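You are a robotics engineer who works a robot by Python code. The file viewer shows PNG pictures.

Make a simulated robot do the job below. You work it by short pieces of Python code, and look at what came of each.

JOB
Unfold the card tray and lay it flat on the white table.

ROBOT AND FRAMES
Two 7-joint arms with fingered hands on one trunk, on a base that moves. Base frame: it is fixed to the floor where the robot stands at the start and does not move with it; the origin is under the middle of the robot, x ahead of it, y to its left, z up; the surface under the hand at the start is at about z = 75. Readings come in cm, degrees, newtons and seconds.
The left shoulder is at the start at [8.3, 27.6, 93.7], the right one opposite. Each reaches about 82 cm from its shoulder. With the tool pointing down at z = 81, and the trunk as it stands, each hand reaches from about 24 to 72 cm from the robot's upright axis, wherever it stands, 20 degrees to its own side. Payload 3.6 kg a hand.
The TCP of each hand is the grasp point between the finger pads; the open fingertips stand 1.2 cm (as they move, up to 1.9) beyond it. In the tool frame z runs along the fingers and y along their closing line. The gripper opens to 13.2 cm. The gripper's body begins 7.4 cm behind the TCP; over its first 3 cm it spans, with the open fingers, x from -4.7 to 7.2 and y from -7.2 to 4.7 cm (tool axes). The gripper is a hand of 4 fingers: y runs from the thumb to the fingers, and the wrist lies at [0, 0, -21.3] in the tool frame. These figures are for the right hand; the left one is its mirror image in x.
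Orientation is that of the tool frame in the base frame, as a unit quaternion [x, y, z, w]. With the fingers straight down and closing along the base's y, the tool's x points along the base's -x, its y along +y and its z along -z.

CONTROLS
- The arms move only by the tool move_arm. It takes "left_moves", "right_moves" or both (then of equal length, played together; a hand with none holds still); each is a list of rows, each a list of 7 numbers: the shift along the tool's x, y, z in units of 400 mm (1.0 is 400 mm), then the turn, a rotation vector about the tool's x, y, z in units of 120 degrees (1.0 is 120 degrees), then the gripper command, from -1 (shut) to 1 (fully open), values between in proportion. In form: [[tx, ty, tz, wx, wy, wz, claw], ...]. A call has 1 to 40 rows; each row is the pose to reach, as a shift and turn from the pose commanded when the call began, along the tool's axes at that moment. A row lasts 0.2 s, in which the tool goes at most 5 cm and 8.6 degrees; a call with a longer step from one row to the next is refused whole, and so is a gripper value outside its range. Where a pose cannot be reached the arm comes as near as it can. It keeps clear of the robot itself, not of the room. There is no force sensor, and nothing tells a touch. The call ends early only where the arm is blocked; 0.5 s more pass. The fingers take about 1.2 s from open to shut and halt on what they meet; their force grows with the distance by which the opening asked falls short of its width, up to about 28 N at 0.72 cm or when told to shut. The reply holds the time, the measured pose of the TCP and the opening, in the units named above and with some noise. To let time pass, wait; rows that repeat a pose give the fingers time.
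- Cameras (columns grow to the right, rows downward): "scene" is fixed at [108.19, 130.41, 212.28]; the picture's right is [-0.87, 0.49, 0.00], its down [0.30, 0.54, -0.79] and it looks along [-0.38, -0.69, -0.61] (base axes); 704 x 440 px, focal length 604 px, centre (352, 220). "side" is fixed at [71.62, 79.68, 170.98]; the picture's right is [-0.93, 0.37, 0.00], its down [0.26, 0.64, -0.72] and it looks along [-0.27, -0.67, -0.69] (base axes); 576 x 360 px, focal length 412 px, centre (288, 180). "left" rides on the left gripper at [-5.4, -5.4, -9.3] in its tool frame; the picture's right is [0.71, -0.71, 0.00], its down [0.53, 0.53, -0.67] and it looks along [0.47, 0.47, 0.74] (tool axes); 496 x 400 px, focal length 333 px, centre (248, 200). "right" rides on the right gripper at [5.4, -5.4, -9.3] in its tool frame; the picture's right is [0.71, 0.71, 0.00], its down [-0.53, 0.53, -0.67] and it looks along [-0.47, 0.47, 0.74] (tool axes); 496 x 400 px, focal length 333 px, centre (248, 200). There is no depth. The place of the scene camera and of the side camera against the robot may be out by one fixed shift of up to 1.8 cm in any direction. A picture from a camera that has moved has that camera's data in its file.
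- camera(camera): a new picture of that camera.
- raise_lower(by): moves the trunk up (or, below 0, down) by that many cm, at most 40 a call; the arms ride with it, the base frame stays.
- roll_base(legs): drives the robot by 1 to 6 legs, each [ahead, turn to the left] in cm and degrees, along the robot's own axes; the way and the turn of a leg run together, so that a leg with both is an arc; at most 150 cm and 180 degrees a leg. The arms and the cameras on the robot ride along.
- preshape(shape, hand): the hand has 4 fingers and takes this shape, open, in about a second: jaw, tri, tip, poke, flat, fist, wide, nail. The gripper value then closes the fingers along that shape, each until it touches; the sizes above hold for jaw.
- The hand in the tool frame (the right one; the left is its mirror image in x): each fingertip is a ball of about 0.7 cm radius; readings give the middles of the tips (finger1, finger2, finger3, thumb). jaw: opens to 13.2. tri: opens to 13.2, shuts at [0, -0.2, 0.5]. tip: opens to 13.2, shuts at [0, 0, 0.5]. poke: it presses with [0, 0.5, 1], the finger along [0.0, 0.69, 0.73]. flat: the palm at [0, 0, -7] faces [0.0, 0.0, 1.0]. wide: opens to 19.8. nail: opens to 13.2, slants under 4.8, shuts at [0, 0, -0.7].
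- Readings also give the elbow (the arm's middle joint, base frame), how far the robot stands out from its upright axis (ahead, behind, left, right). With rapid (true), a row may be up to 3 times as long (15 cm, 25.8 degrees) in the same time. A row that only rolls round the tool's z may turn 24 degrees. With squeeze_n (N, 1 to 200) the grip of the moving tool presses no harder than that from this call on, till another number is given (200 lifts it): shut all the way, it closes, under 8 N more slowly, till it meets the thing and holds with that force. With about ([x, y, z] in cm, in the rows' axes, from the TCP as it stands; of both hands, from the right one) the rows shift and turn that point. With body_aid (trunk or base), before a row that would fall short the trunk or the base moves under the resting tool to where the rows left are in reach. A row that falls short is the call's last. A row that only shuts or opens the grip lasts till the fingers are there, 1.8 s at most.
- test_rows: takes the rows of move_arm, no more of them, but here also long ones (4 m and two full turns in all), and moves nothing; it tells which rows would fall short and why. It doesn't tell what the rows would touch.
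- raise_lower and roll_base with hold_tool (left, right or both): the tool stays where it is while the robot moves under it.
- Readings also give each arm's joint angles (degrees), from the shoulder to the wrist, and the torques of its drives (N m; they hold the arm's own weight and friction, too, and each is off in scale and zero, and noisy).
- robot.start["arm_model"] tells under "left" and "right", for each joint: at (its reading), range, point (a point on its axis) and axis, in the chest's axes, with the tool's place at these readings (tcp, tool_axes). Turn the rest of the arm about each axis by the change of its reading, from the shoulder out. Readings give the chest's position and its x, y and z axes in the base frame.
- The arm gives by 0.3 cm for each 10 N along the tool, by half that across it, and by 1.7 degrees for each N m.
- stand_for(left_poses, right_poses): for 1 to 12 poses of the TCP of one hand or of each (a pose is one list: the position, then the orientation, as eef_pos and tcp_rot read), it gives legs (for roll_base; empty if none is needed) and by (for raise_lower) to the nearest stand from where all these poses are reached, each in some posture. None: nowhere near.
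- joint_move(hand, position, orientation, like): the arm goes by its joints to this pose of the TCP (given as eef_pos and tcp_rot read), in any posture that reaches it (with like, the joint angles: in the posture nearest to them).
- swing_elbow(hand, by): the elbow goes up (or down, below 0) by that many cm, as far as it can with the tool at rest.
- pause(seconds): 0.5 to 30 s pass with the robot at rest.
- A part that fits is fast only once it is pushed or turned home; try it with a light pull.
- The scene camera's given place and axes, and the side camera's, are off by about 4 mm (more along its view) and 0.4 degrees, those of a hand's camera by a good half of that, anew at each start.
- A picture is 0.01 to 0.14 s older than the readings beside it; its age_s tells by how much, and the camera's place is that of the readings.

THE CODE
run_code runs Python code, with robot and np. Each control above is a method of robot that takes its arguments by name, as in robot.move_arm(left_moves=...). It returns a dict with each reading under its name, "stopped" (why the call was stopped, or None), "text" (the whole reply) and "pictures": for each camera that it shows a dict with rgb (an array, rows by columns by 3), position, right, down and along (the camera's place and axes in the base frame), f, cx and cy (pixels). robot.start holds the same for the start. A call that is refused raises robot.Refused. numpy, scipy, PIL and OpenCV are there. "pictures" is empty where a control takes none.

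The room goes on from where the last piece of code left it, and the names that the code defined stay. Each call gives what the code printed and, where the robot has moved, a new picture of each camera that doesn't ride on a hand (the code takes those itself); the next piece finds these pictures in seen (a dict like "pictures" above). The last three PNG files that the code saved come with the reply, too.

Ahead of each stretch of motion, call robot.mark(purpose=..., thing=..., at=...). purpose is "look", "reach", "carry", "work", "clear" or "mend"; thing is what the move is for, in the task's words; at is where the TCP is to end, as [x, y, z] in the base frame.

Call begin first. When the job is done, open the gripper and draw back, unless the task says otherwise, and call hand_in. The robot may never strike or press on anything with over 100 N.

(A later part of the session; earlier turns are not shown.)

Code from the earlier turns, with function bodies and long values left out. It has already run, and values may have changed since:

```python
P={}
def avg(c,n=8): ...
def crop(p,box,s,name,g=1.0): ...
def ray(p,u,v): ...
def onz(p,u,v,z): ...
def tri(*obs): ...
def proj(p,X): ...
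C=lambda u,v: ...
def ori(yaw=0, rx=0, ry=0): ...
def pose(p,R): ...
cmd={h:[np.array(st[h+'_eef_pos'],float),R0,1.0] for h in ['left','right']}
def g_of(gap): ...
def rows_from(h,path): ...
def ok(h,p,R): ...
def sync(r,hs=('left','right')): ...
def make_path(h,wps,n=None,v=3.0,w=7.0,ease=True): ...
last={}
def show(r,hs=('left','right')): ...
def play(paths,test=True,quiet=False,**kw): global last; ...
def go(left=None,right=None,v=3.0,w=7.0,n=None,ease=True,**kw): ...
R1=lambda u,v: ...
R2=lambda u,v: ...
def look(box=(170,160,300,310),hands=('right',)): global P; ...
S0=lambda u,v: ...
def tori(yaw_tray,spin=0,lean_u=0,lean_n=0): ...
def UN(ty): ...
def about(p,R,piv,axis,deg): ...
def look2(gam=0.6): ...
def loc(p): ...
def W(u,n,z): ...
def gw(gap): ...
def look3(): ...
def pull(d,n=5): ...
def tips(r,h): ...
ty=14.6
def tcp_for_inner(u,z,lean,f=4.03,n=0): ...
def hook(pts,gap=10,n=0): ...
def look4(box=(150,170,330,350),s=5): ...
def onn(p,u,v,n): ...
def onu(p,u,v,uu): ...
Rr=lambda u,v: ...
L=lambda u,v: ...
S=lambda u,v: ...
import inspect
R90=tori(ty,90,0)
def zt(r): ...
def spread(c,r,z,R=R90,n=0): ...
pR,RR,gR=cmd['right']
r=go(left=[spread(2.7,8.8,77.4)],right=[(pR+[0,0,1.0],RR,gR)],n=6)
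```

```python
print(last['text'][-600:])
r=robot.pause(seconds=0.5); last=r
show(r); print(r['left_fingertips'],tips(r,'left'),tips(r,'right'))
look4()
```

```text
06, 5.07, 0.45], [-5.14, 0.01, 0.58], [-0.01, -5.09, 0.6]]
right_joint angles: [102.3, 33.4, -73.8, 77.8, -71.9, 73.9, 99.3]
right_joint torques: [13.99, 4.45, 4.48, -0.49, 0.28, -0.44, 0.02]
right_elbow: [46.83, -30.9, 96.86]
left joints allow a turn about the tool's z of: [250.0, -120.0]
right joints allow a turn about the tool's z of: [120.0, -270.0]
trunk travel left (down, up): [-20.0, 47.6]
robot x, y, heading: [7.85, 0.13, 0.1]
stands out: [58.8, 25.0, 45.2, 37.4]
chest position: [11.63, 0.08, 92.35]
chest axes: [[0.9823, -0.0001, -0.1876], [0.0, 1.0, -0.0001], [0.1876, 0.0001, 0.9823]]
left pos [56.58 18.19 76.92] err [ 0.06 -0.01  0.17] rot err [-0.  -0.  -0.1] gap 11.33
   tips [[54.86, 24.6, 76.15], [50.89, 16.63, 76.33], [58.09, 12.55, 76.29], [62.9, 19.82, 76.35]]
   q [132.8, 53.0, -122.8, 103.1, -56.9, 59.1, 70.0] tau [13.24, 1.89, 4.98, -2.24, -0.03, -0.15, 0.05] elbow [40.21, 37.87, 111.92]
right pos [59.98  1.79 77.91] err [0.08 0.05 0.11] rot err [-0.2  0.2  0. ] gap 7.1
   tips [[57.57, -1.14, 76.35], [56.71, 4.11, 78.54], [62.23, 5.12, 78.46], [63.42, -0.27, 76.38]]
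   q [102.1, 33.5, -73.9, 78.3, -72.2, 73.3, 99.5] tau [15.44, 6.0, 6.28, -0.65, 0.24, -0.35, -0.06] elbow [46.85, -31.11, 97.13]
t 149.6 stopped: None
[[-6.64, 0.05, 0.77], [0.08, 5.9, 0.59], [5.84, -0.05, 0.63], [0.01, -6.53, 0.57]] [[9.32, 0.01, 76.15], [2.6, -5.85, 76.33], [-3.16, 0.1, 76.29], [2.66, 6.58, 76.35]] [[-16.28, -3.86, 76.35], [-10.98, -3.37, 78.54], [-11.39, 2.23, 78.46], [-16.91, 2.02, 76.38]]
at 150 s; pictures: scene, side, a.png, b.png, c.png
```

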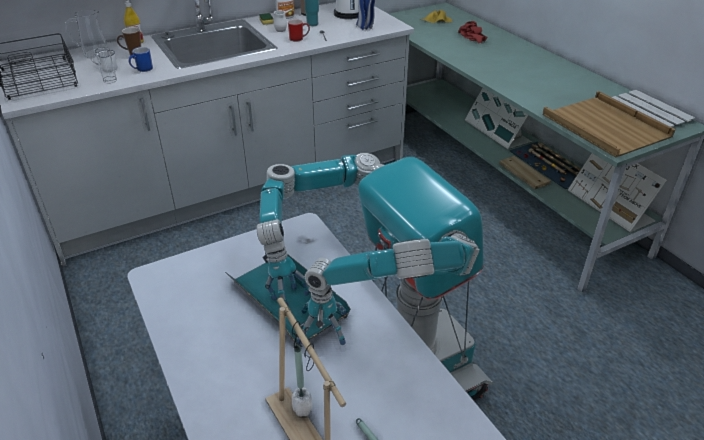

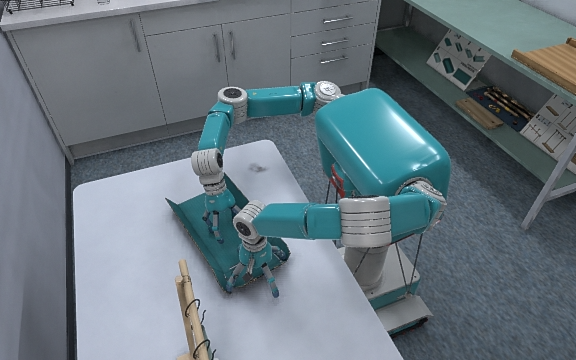

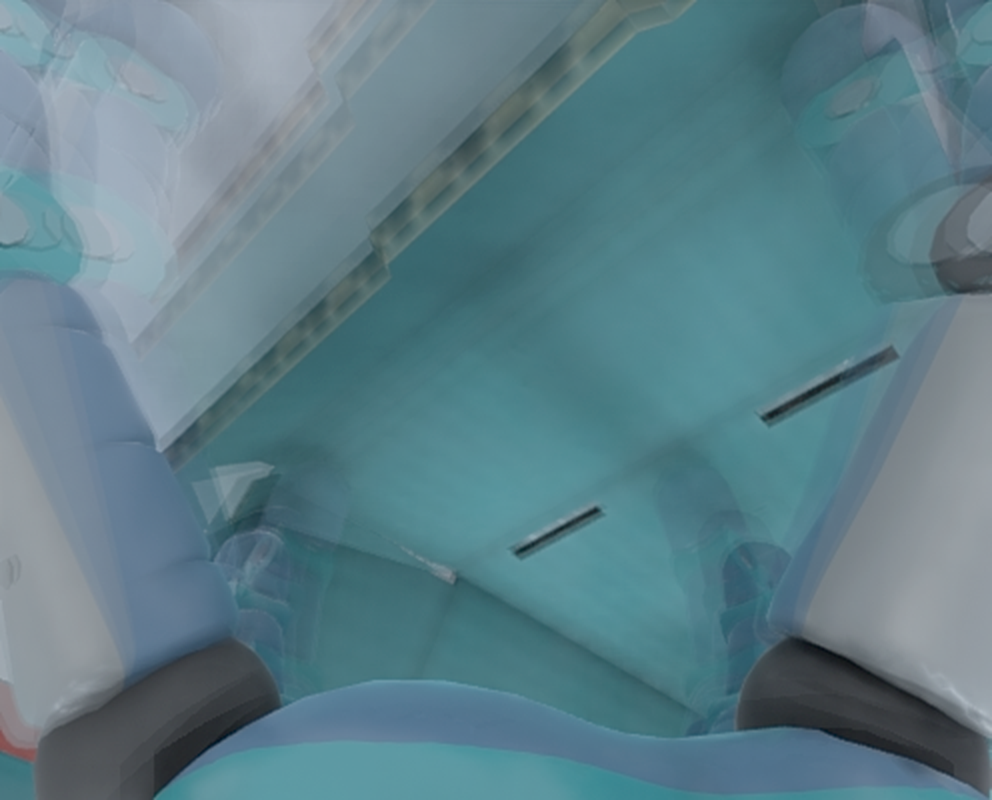

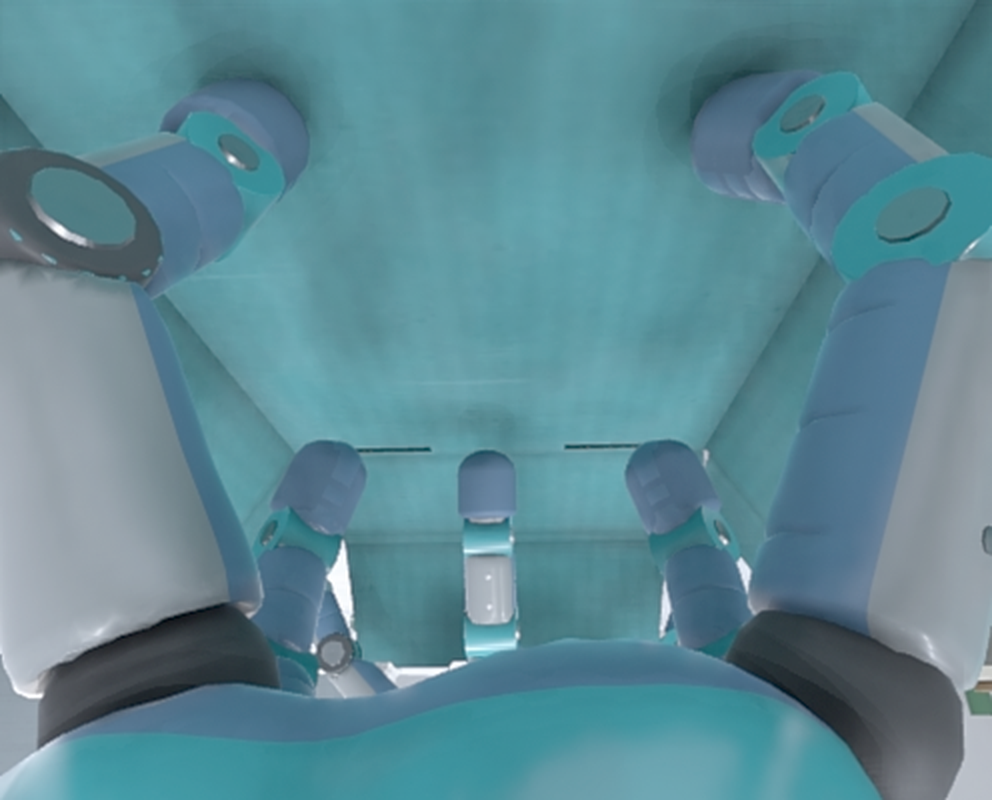

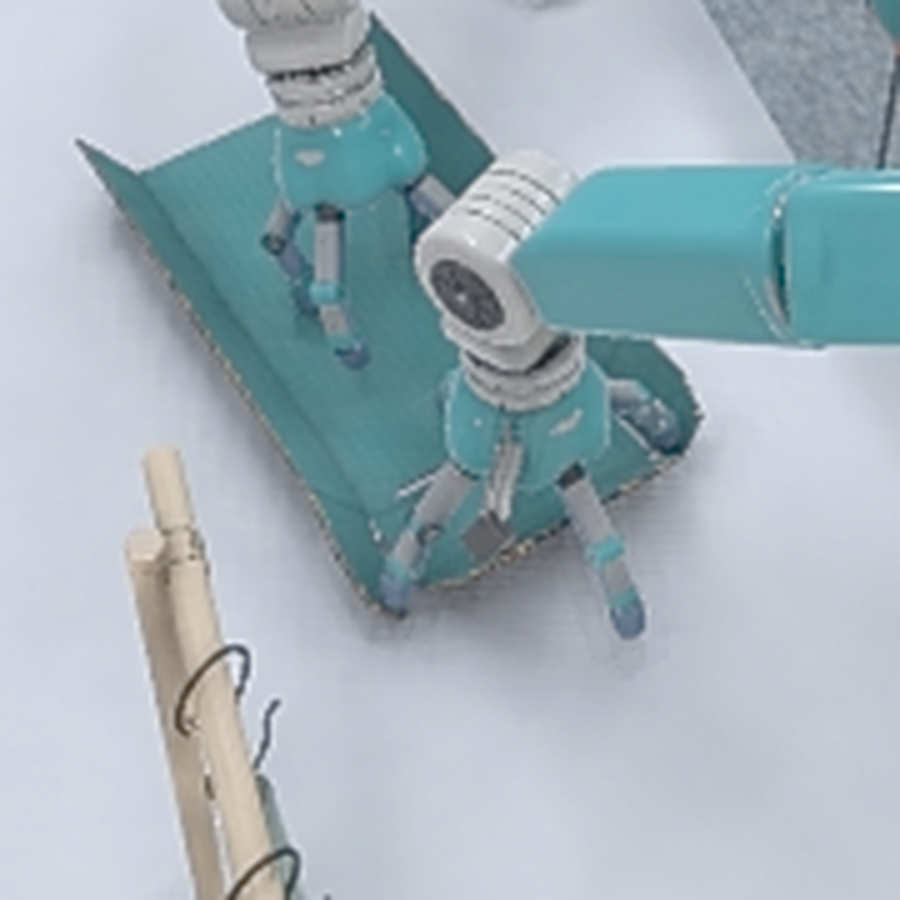

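```python
for i in range(3):
    r=robot.pause(seconds=0.5); last=r
    print(r['t'],r['left_finger_gap'],r['right_finger_gap'],tips(r,'left'),r['left_joint torques'])
look4()
```

```text
150.7 15.97 8.99 [[11.27, 0.03, 77.38], [2.66, -8.3, 77.18], [-5.92, 0.01, 77.34], [2.69, 8.59, 77.23]] [13.02, 1.94, 4.54, -2.19, 0.18, 0.1, 0.0]
151.2 15.97 9.0 [[11.27, 0.02, 77.37], [2.66, -8.31, 77.17], [-5.92, -0.0, 77.33], [2.69, 8.58, 77.22]] [13.14, 1.9, 4.5, -2.07, 0.12, 0.05, 0.01]
151.7 15.97 9.04 [[11.28, 0.01, 77.37], [2.66, -8.32, 77.17], [-5.91, -0.01, 77.33], [2.7, 8.57, 77.22]] [12.71, 1.88, 4.6, -2.26, 0.12, 0.01, 0.01]
at 152 s; pictures: scene, side, a.png, b.png, c.png
```

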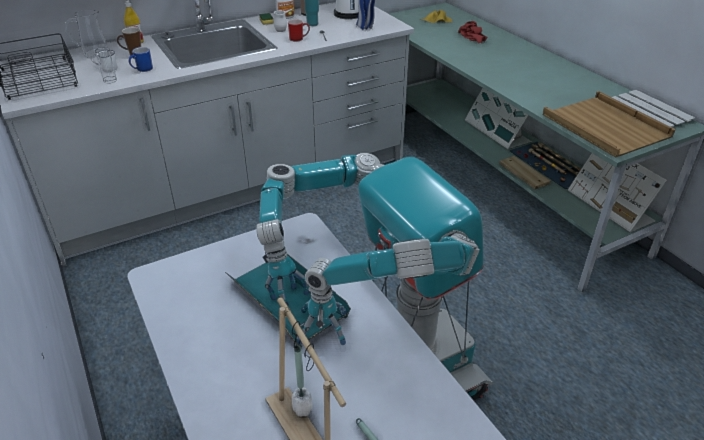

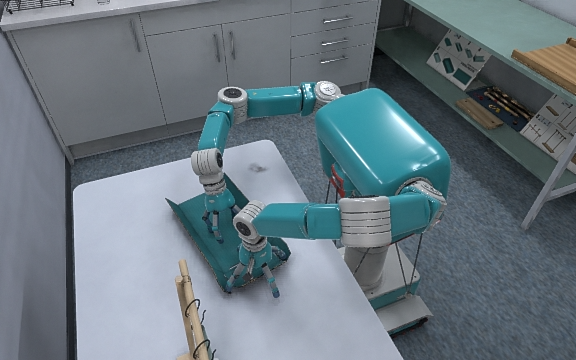

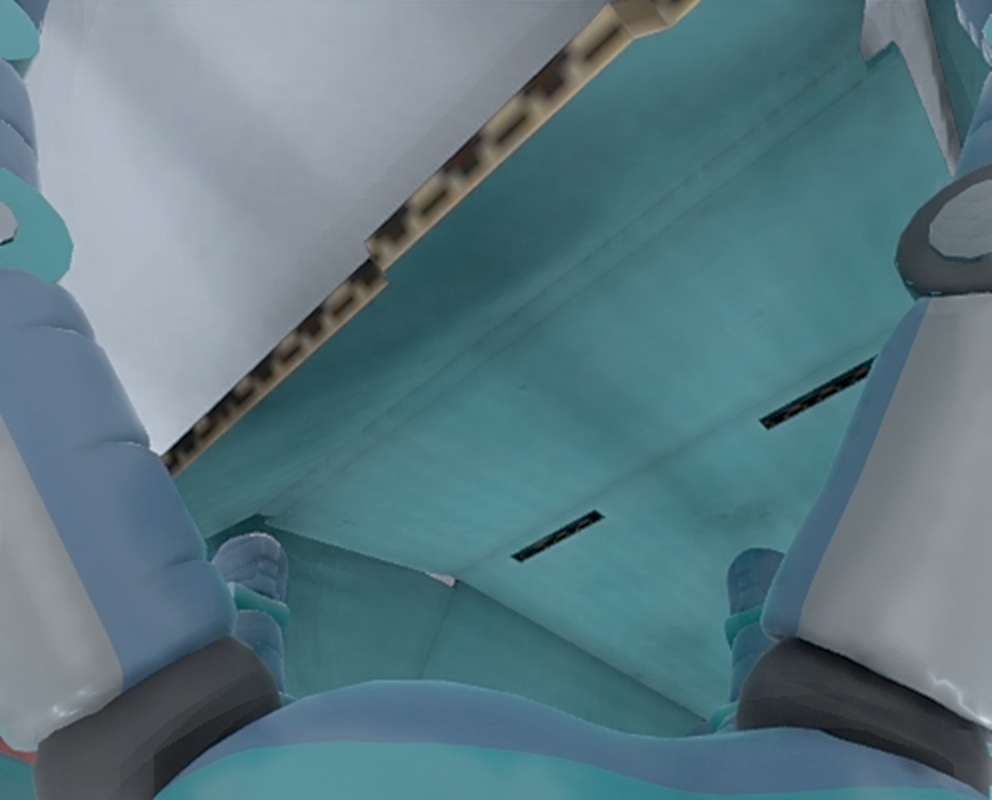

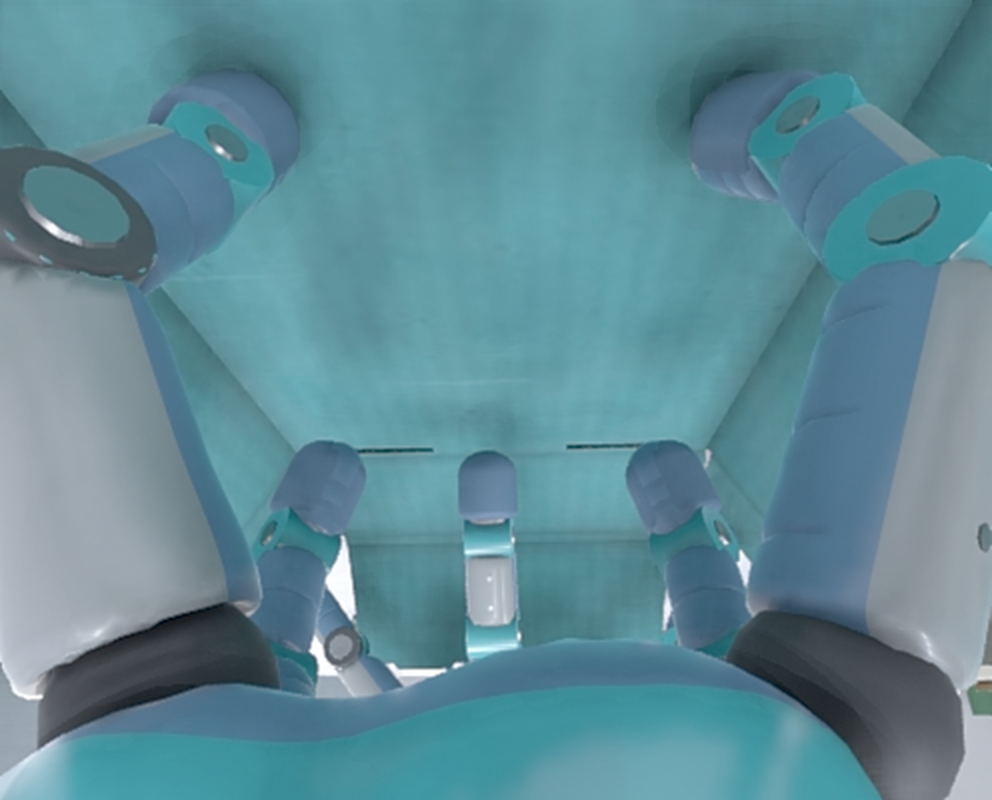

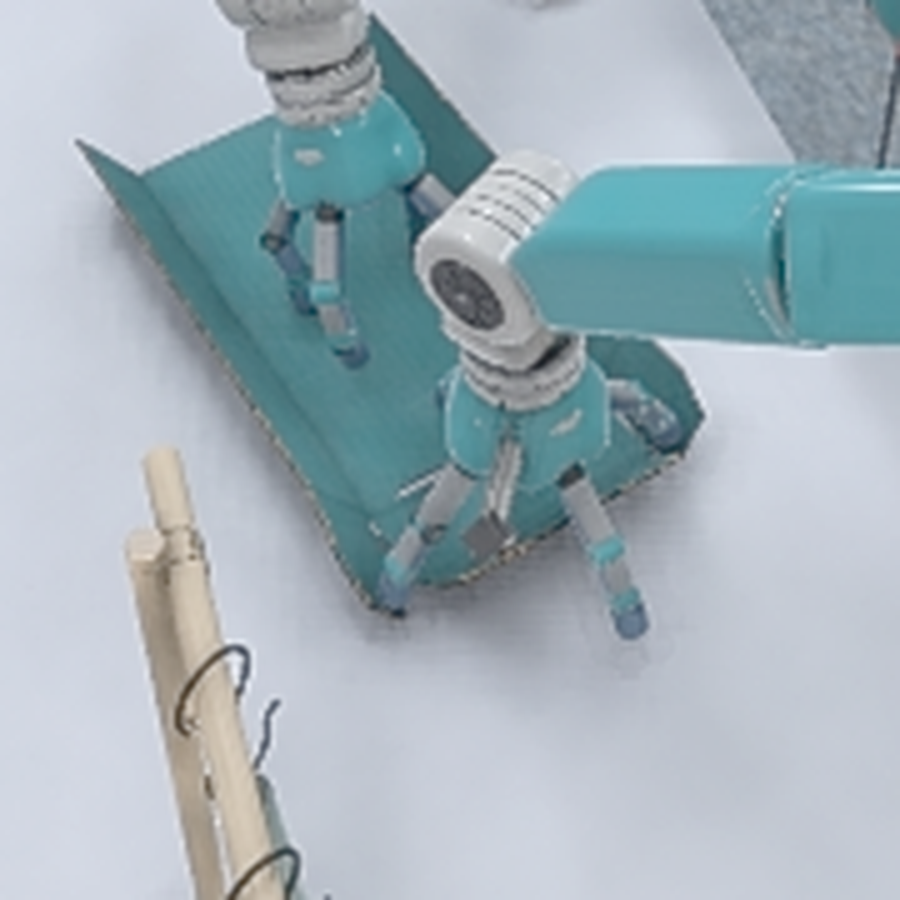

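```python
print('near corner',loc(onz(*L(456,580),75.3)),onn(*L(456,580),-6.9),'near crease',loc(onz(*L(705,728),75.3)))
print('slot near in',tri(L(600,513),Rr(433,450)), loc(tri(L(600,513),Rr(433,450))[0]), loc(tri(L(600,513),Rr(567,446))[0]),tri(L(600,513),Rr(567,446))[1])
print('slot far in',loc(tri(L(764,424),Rr(433,450))[0]),tri(L(764,424),Rr(433,450))[1], loc(tri(L(764,424),Rr(567,446))[0]),tri(L(764,424),Rr(567,446))[1])
print('open far corner',loc(onz(*S(141,176),75.3)),'top',onu(*S(76,141),loc(onz(*S(141,176),75.3))[0]))
print('R creases',loc(onz(*Rr(10,105),75.3)),loc(onz(*Rr(290,445),75.3)),loc(onz(*Rr(965,10),75.3)),loc(onz(*Rr(708,450),75.3)))
print('hinge pt',onu(*L(422,676),loc(onz(*L(456,580),75.3))[0]))
crop(P['s'],(205,245,305,305),10,'a.png',0.6)
u,v=proj(P['c'],W(-2,0,78))[:2]
crop(P['c'],(int(u-45),int(v-40),int(u+55),int(v+35)),10,'b.png',0.6)
```

```text
near corner [-3.02 -7.39 75.3 ] [-2.59 -6.9  75.72] near crease [-16.96  -8.07  75.3 ]
slot near in (array([58.26, 13.13, 76.1 ]), [np.float64(2.07), np.float64(2.07)]) [-2.64  0.4  76.1 ] [-3.37 -2.35 75.5 ] [np.float64(0.0), np.float64(0.0)]
slot far in [-3.49  2.22 75.52] [np.float64(0.0), np.float64(0.0)] [-4.14 -0.15 75.28] [np.float64(2.23), np.float64(2.23)]
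open far corner [-33.66   5.25  75.3 ] top [-33.66   8.5   80.5 ]
R creases [-17.79   6.5   75.3 ] [-3.85  7.14 75.3 ] [-18.12  -7.61  75.3 ] [-2.04 -7.33 75.3 ]
hinge pt [-3.02 -8.59 77.74]
at 152 s; pictures: a.png, b.png
```

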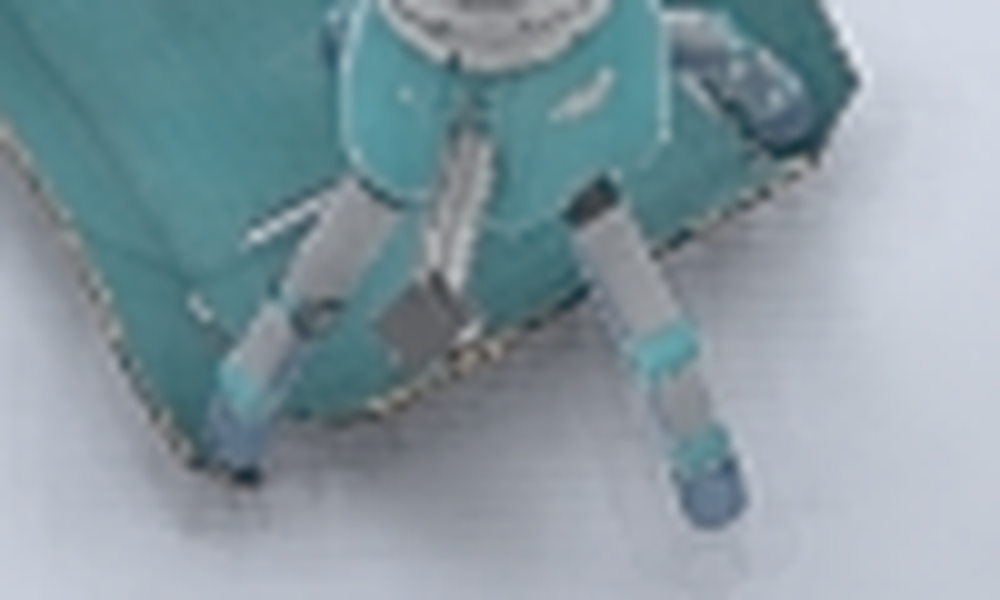

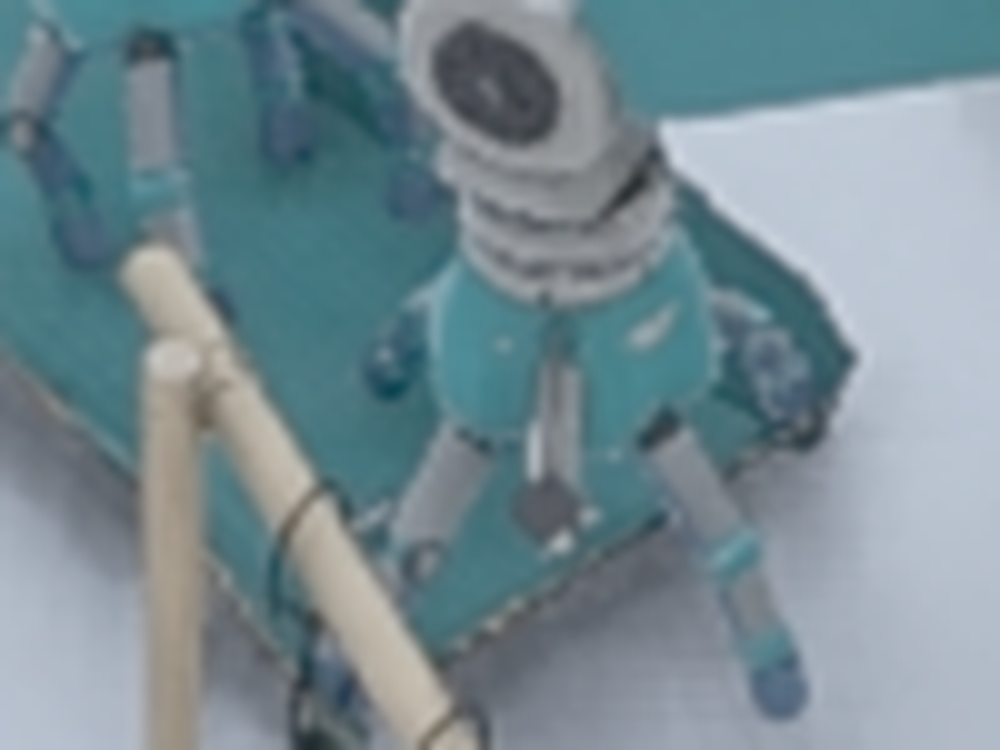

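```python
robot.mark(purpose='work',thing='card tray (unfold the ears past flat)',at=spread(2.5,9.45,77.2)[0].tolist())
r=go(left=[spread(2.5,9.45,77.2)],n=3,ease=False)
print(r['left_fingertips'],tips(r,'left'))
P['l']=avg('left',2);P['r']=avg('right',2);P['s']=avg('side',6)
crop(P['l'],(0,0,496,400),2,'a.png',0.6);crop(P['r'],(0,0,496,400),2,'b.png',0.6);crop(P['s'],(205,245,305,305),10,'c.png',0.6)
```

```text
left pos [56.52 18.06 76.34] err [-0.05  0.06  0.29] rot err [-0.  -0.  -0.1] gap 17.52
   tips [[54.11, 27.17, 77.23], [47.28, 15.66, 77.22], [58.82, 9.04, 77.11], [65.72, 20.4, 77.35]]
   q [132.1, 52.4, -122.9, 103.0, -57.4, 58.3, 70.5] tau [13.3, 1.78, 4.65, -1.78, 0.16, -0.23, 0.06] elbow [40.28, 37.68, 111.65]
t 152.8 stopped: None
[[-9.42, 0.05, -0.89], [0.0, 9.55, -0.88], [9.31, 0.04, -0.77], [0.04, -9.49, -1.01]] [[11.99, -0.08, 77.23], [2.58, -9.59, 77.22], [-6.74, -0.09, 77.11], [2.52, 9.45, 77.35]]
at 153 s; pictures: scene, side, a.png, b.png, c.png
```

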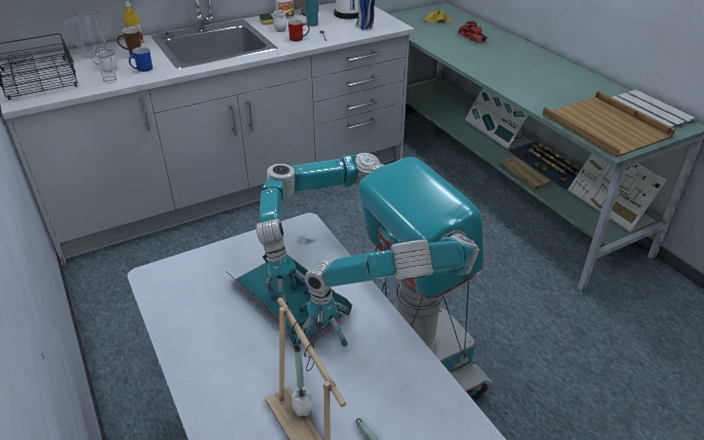

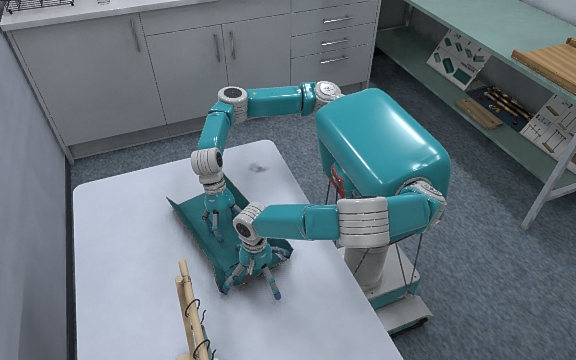

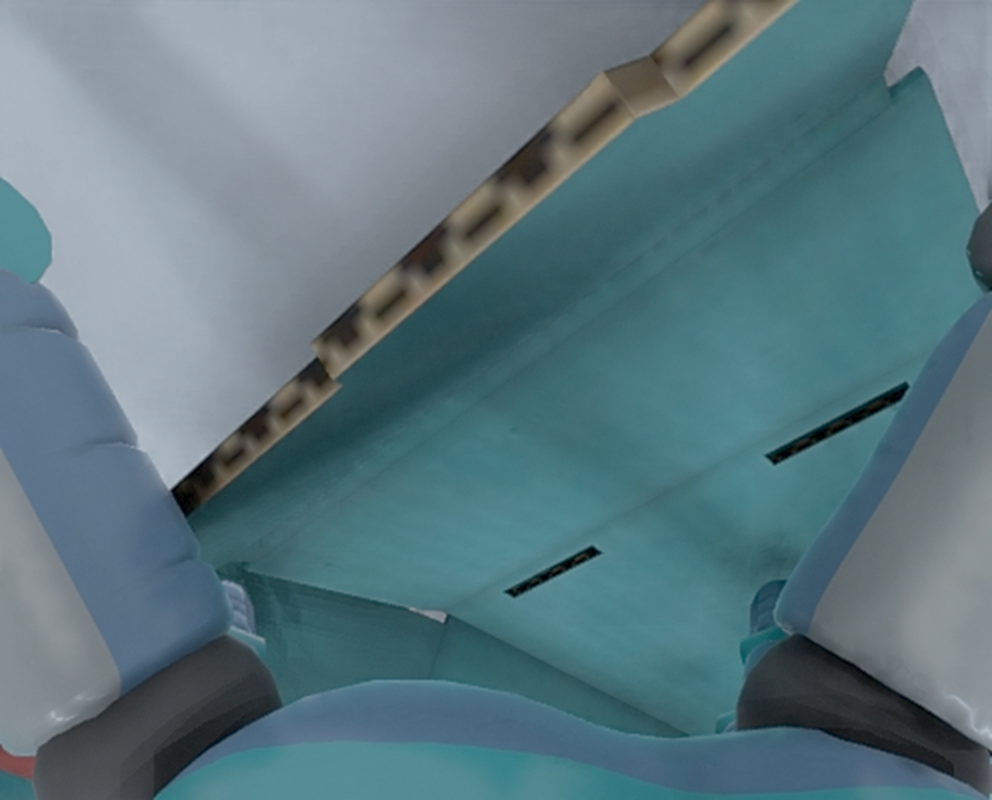

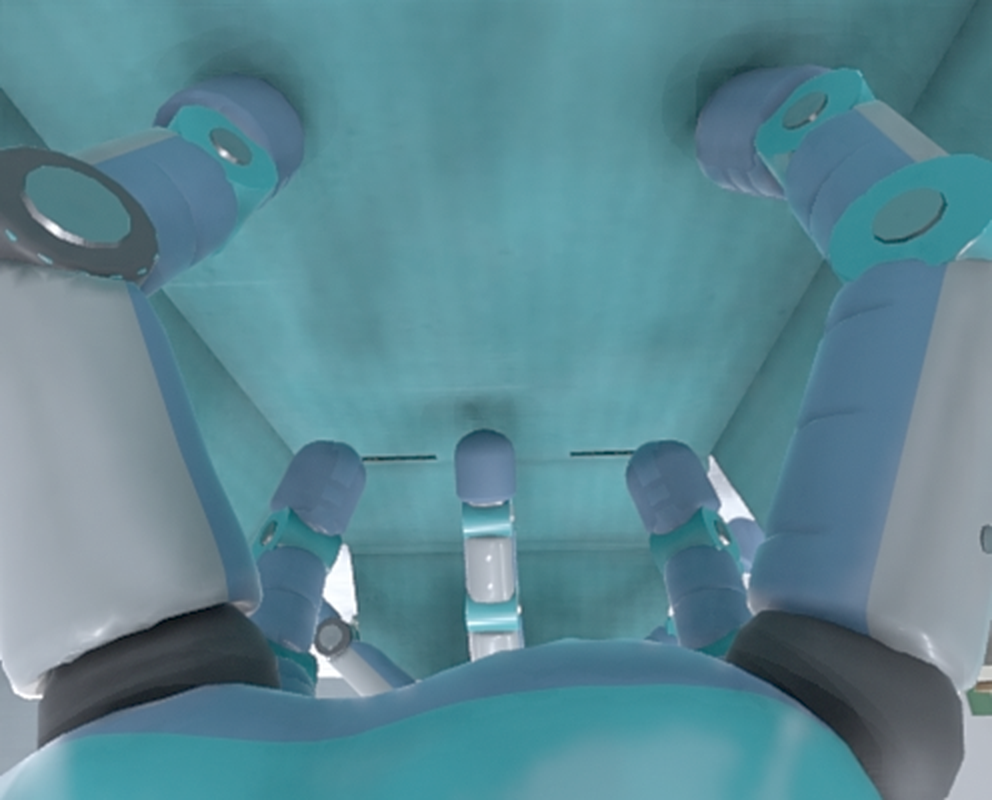

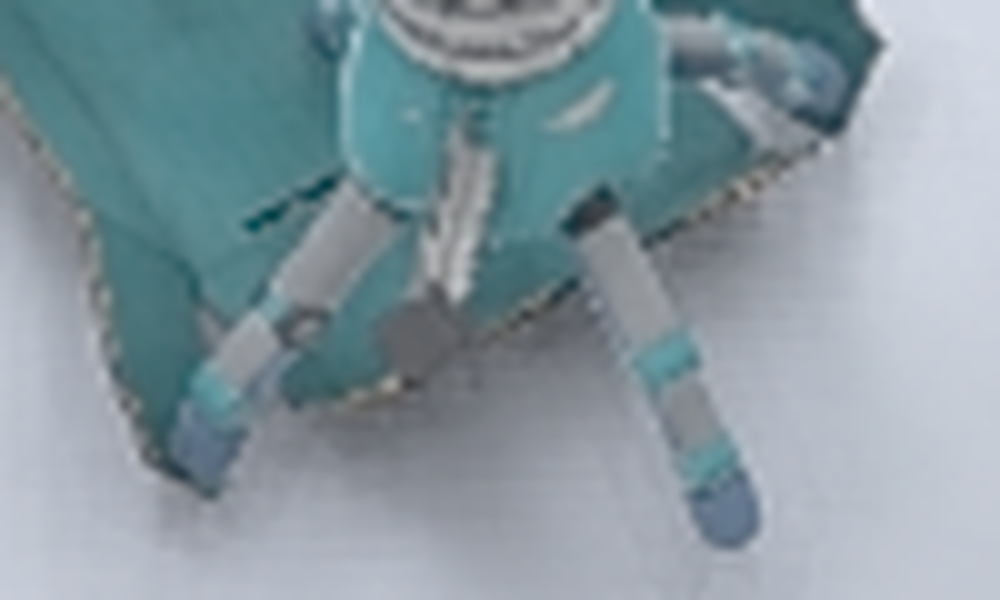

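```python
robot.mark(purpose='clear',thing='card tray (ears)',at=W(3.5,0,89).tolist())
r=go(left=[(W(2.6,0,78.8),R90,gw(15.2)),(W(3.0,0,84.5),R90,gw(13.0)),(W(3.5,0,89),tori(ty,135,0),gw(11))],n=12)
look4()
```

```text
left pos [56.42 18.97 89.21] err [ 0.1  -0.    0.21] rot err [-0.1  0.3 -0.1] gap 10.78
   tips [[51.17, 22.1, 88.7], [53.32, 13.68, 88.77], [61.76, 15.87, 88.7], [59.6, 24.45, 88.63]]
   q [146.9, 55.9, -124.6, 96.3, -43.9, 73.1, 105.6] tau [12.34, 0.66, 4.67, -3.38, 0.02, 0.0, -0.04] elbow [35.13, 37.71, 117.11]
t 156.1 stopped: None
at 156 s; pictures: scene, side, a.png, b.png, c.png
```

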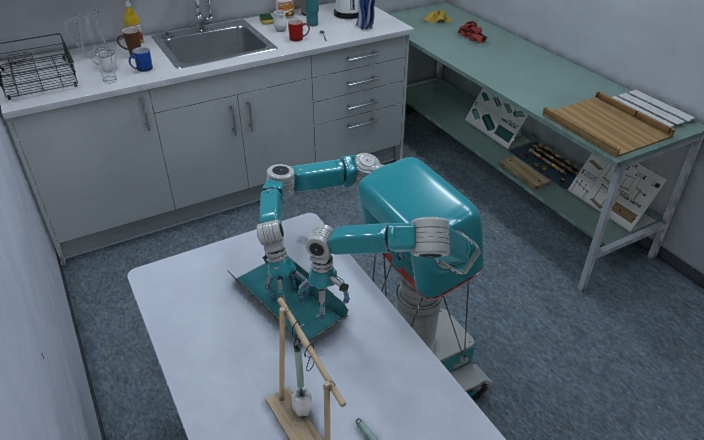

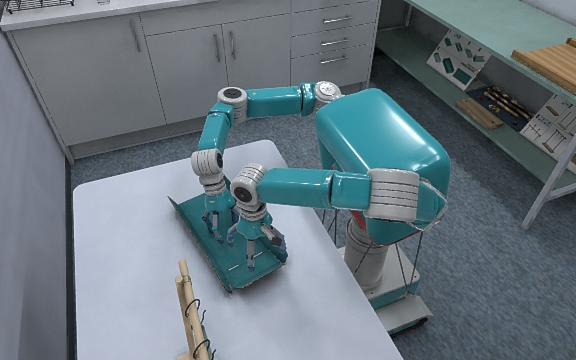

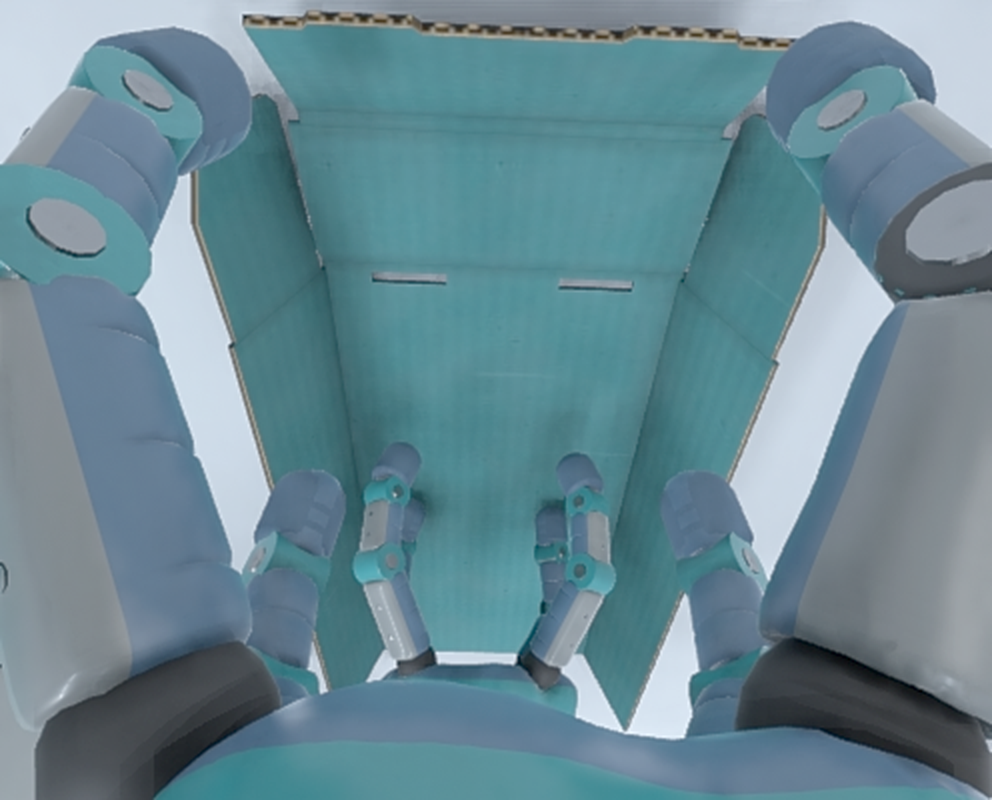

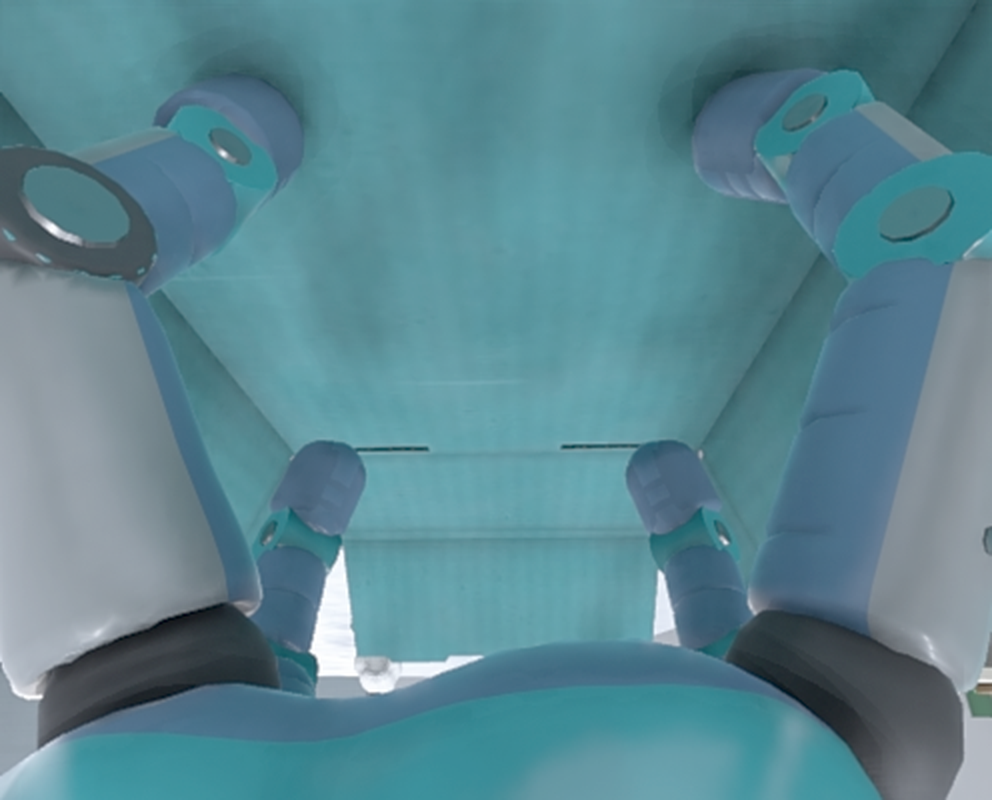

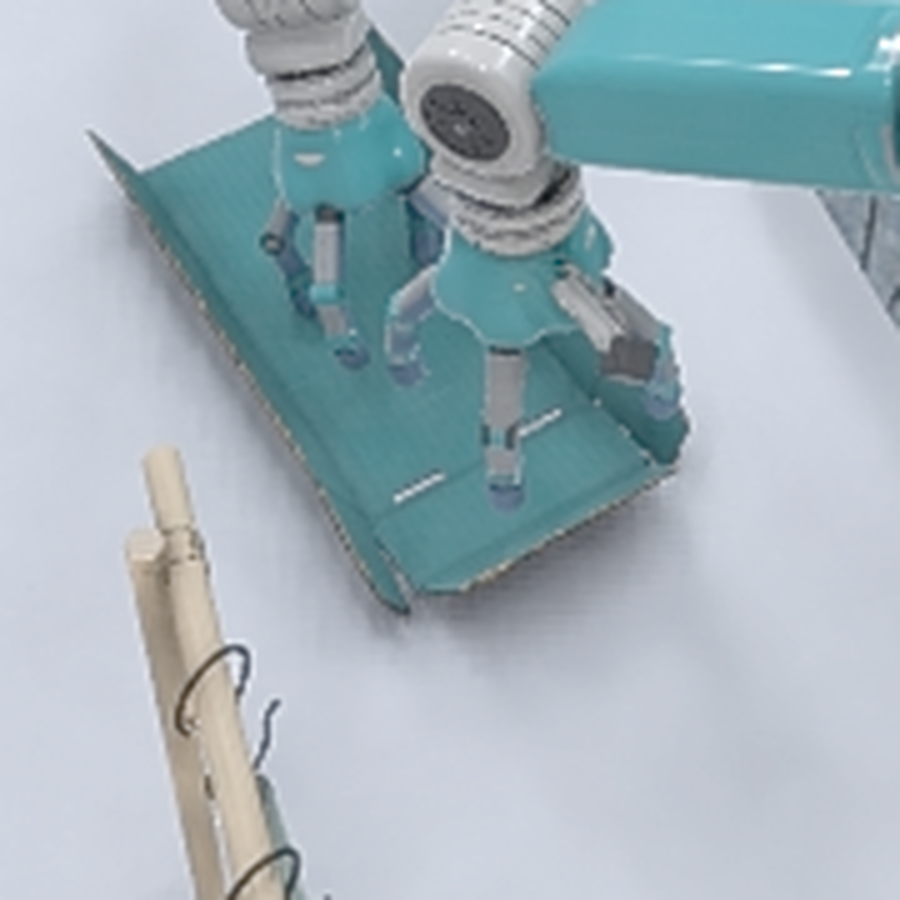

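```python
a,b,c,d=[onz(*L(*p),75.3) for p in ((324,268),(682,281),(383,653),(580,653))]
print(loc(a),loc(b),loc(c),loc(d))
uu=((a+b)-(c+d))/2; ty=float(np.degrees(np.arctan2(-uu[0],uu[1]))); print('ty',ty,'len',np.linalg.norm(uu),'width',np.linalg.norm(a-b),np.linalg.norm(c-d))
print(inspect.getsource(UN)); 
U,N=UN(ty)[:2]; print(U,N)
O=(a+b)/2+0.6*U; O[2]=0; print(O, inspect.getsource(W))
print(loc(a),loc(b),loc(c),loc(d))
for nm,p in (('wt1',(232,347)),('wt2',(777,362))): print(nm,onu(*L(*p),-0.6))
print('open top',onu(*L(627,728),loc(d)[0]))
for nm,p in (('ear b1',(270,97)),('ear b2',(752,115))): print(nm,onu(*L(*p),5.8),loc(onz(*L(*p),75.3)))
for nm,p in (('A1',(288,121)),('A2',(735,139))): print(nm,onn(*L(*p),-7.15),onn(*L(*p),7.15))
print('tip',onn(*L(244,20),-6.65))
```

```text
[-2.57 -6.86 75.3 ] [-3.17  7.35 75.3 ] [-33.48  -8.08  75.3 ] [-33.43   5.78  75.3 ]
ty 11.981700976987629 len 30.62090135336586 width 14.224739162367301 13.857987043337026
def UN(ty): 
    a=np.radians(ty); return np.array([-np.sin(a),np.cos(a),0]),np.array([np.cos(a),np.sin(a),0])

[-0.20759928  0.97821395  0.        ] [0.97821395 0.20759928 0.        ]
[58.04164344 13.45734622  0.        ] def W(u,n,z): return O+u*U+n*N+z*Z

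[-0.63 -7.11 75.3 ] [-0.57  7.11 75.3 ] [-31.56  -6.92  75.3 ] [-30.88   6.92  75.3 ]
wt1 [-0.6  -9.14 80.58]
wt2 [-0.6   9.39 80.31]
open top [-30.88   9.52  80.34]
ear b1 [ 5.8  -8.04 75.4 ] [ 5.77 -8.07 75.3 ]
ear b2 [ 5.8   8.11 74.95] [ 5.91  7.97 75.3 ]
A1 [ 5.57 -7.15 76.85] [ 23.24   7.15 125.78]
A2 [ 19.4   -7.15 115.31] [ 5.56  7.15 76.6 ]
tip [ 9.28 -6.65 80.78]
at 156 s; pictures: none, as the robot has not moved
```

```python
RP=tori(ty,45,0)
robot.mark(purpose='reach',thing='card tray (far long wall)',at=W(-12,7.95,77.3).tolist())
wp=[(W(-12.2,1.2,82.3),tori(ty,45,12),gw(8.2)),(W(-12,6.0,83.3),tori(ty,45,3),gw(7.6)),(W(-12,8.7,81.0),RP,gw(7.0)),(W(-12,7.95,77.3),RP,gw(6.0))]
r=go(right=wp,v=2.6)
print(tips(r,'right'))
look4()
```

```text
right hand would fall short: row 6, 7, 8, 9, 10 (row 6: the arm would meet the robot's body; short by 0.7 cm and 1.0 degrees; no clear posture reaches the last pose from here; it does with the base 10.0 cm ahead and 0.0 to the left; it does with the tool turned by [13.0, -8.0, 0.0] degrees about the base axes; with body_aid the robot looks for a place from which the rows are in reach)
right fingertips at the last pose, as now bent (base frame): [[65.5, -1.1, 77.0], [64.0, 6.1, 76.9], [71.1, 7.7, 76.9], [72.7, 0.5, 77.0]]
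Traceback (most recent call last):
  File "code69", line 5, in <module>
    r=go(right=wp,v=2.6)
  File "code7", line 39, in go
    return play({h:make_path(h,x,n,v,w,ease) for h,x in W.items()},**kw)
  File "code7", line 29, in play
    if 'fall short' in t: print(t); raise RuntimeError('short')
                                    ^^^^^^^^^^^^^^^^^^^^^^^^^^^
RuntimeError: short
at 156 s; pictures: scene, side
```

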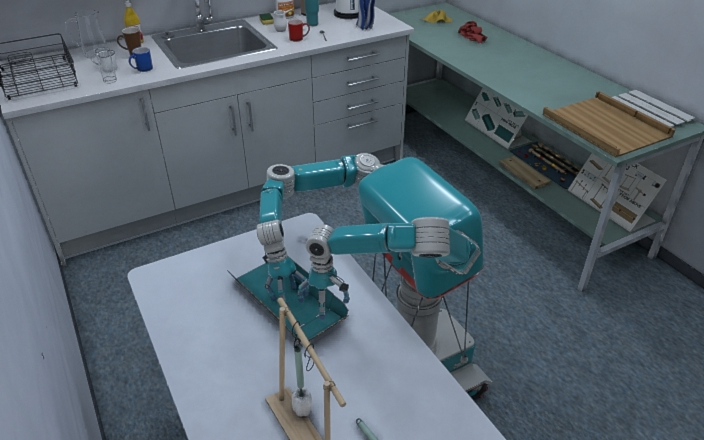

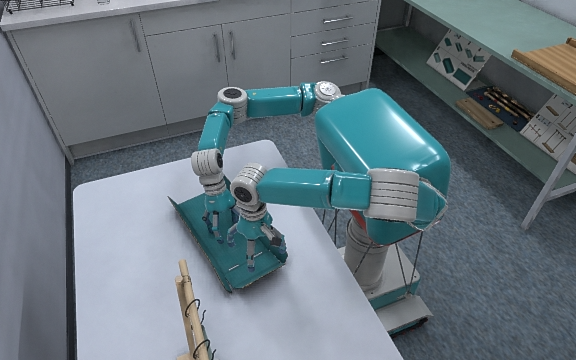

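```python
def pose(p,R): return list(map(float,p))+list(map(float,R.as_quat()))
def chk(dx,left=None,right=None,dy=0):
    kw={}
    if left: kw['left_poses']=[pose(np.array(p)+[dx,dy,0],R) for p,R in left]
    if right: kw['right_poses']=[pose(np.array(p)+[dx,dy,0],R) for p,R in right]
    t=robot.stand_for(**kw)
    return {k:t[k] for k in t if k in('legs','by')} if isinstance(t,dict) else t
print('pinch now L',chk(0,left=[(W(-12,7.95,77.3),tori(ty,-45,0))]))
for dx in (12,17):
  for y in (3,8,12):
    print(dx,y,'L hold',chk(dx,left=[((46.3,y,77.3),tori(0,-45)),((52,y,77.3),tori(90,-45)),((43,y,77.3),tori(90,-45)),((32,y,77.3),tori(180,-45)),((25,y,75),tori(180,-45))]),
      'R press',chk(dx,right=[((29,y-3,80),tori(0,45)),((24,y-3,74.5),tori(0,45)),((28,y-8,74),tori(0,45))]))
  for y in (-8,-3):
    print(dx,y,'R hold',chk(dx,right=[((46.3,y,77.3),tori(0,45)),((52,y,77.3),tori(90,45)),((43,y,77.3),tori(90,45)),((32,y,77.3),tori(180,45)),((25,y,75),tori(180,45))]),
      'L press',chk(dx,left=[((29,y+3,80),tori(0,135)),((24,y+3,74.5),tori(0,135)),((28,y-4,74),tori(0,135))]))
```

```text
pinch now L {'legs': [[0.0, 71.6], [-23.72, 0.0], [0.0, -101.6]], 'by': 0.0}
12 3 L hold {'legs': [], 'by': 0.0} R press {'legs': [], 'by': 0.0}
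12 8 L hold {'legs': [], 'by': 0.0} R press {'legs': [], 'by': 0.0}
12 12 L hold {'legs': [], 'by': 0.0} R press {'legs': [], 'by': 0.0}
12 -8 R hold {'legs': [], 'by': 0.0} L press {'legs': [], 'by': 0.0}
12 -3 R hold {'legs': [], 'by': 0.0} L press {'legs': [], 'by': 0.0}
17 3 L hold {'legs': [[0.0, 71.6], [-23.72, 0.0], [0.0, -101.6]], 'by': 0.0} R press {'legs': [], 'by': 0.0}
17 8 L hold {'legs': [[0.0, -45.0], [-10.61, 0.0], [0.0, 15.0]], 'by': -10.0} R press {'legs': [], 'by': 0.0}
17 12 L hold {'legs': [], 'by': -10.0} R press {'legs': [], 'by': 0.0}
17 -8 R hold {'legs': [[0.0, -63.4], [-16.77, 0.0], [0.0, 93.4]], 'by': 0.0} L press {'legs': [], 'by': 0.0}
17 -3 R hold {'legs': [[0.0, -63.4], [-16.77, 0.0], [0.0, 93.4]], 'by': 0.0} L press {'legs': [], 'by': 0.0}
at 156 s; pictures: scene, side
```

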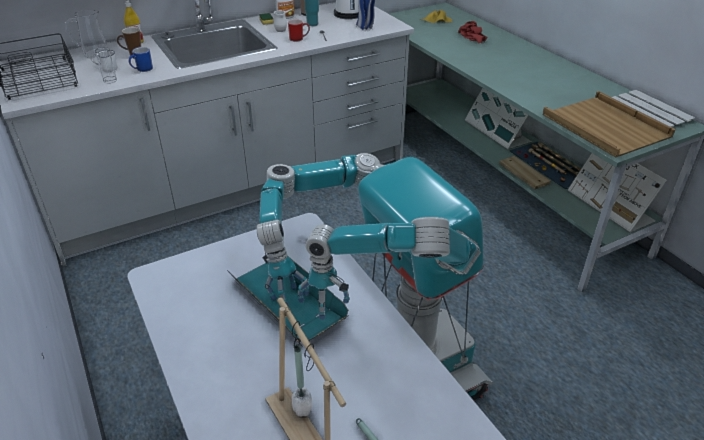

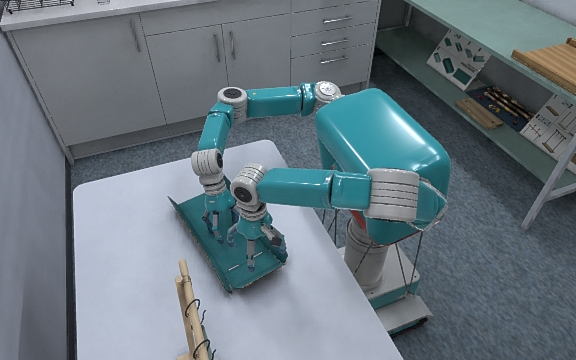

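```python
robot.mark(purpose='reach',thing='card tray (floor)',at=W(-19,0.2,75.95).tolist())
wr=[(W(-15.5,-0.2,78.2),tori(ty-1,45,11),gw(11.0)),(W(-19,0.2,77.3),tori(ty,45,0),gw(12.4)),(W(-19,0.2,75.95),tori(ty,45,0),gw(12.4))]
wl=[(W(-1.5,-8.5,87),tori(ty,135,0),gw(8.0))]
r=go(left=wl,right=wr,n=9)
print(tips(r,'right'))
look4()
```

```text
left pos [50.03 10.11 87.29] err [-0.01 -0.12  0.29] rot err [-0.1 -0.2  0.1] gap 7.92
   tips [[46.14, 12.62, 86.69], [47.51, 6.23, 86.71], [53.86, 7.55, 86.76], [52.58, 14.05, 86.78]]
   q [150.2, 47.4, -119.8, 106.1, -41.8, 65.0, 118.9] tau [11.27, 2.85, 4.23, -3.5, 0.09, 0.07, -0.05] elbow [35.22, 33.07, 118.75]
right pos [62.2  -5.21 76.43] err [ 0.02 -0.12  0.48] rot err [ 0.1 -0.1 -0.2] gap 12.3
   tips [[58.41, -10.95, 75.95], [56.41, -1.46, 75.84], [65.87, 0.54, 75.91], [67.89, -8.99, 75.92]]
   q [107.7, 32.2, -82.6, 74.1, -78.0, 85.8, 96.8] tau [12.69, 4.59, 3.77, -0.66, -0.08, -0.31, 0.04] elbow [46.97, -29.73, 99.29]
t 158.4 stopped: None
[[-23.95, -4.71, 75.95], [-14.25, -4.69, 75.84], [-14.27, 4.98, 75.91], [-24.0, 4.97, 75.92]]
at 158 s; pictures: scene, side, a.png, b.png, c.png
```

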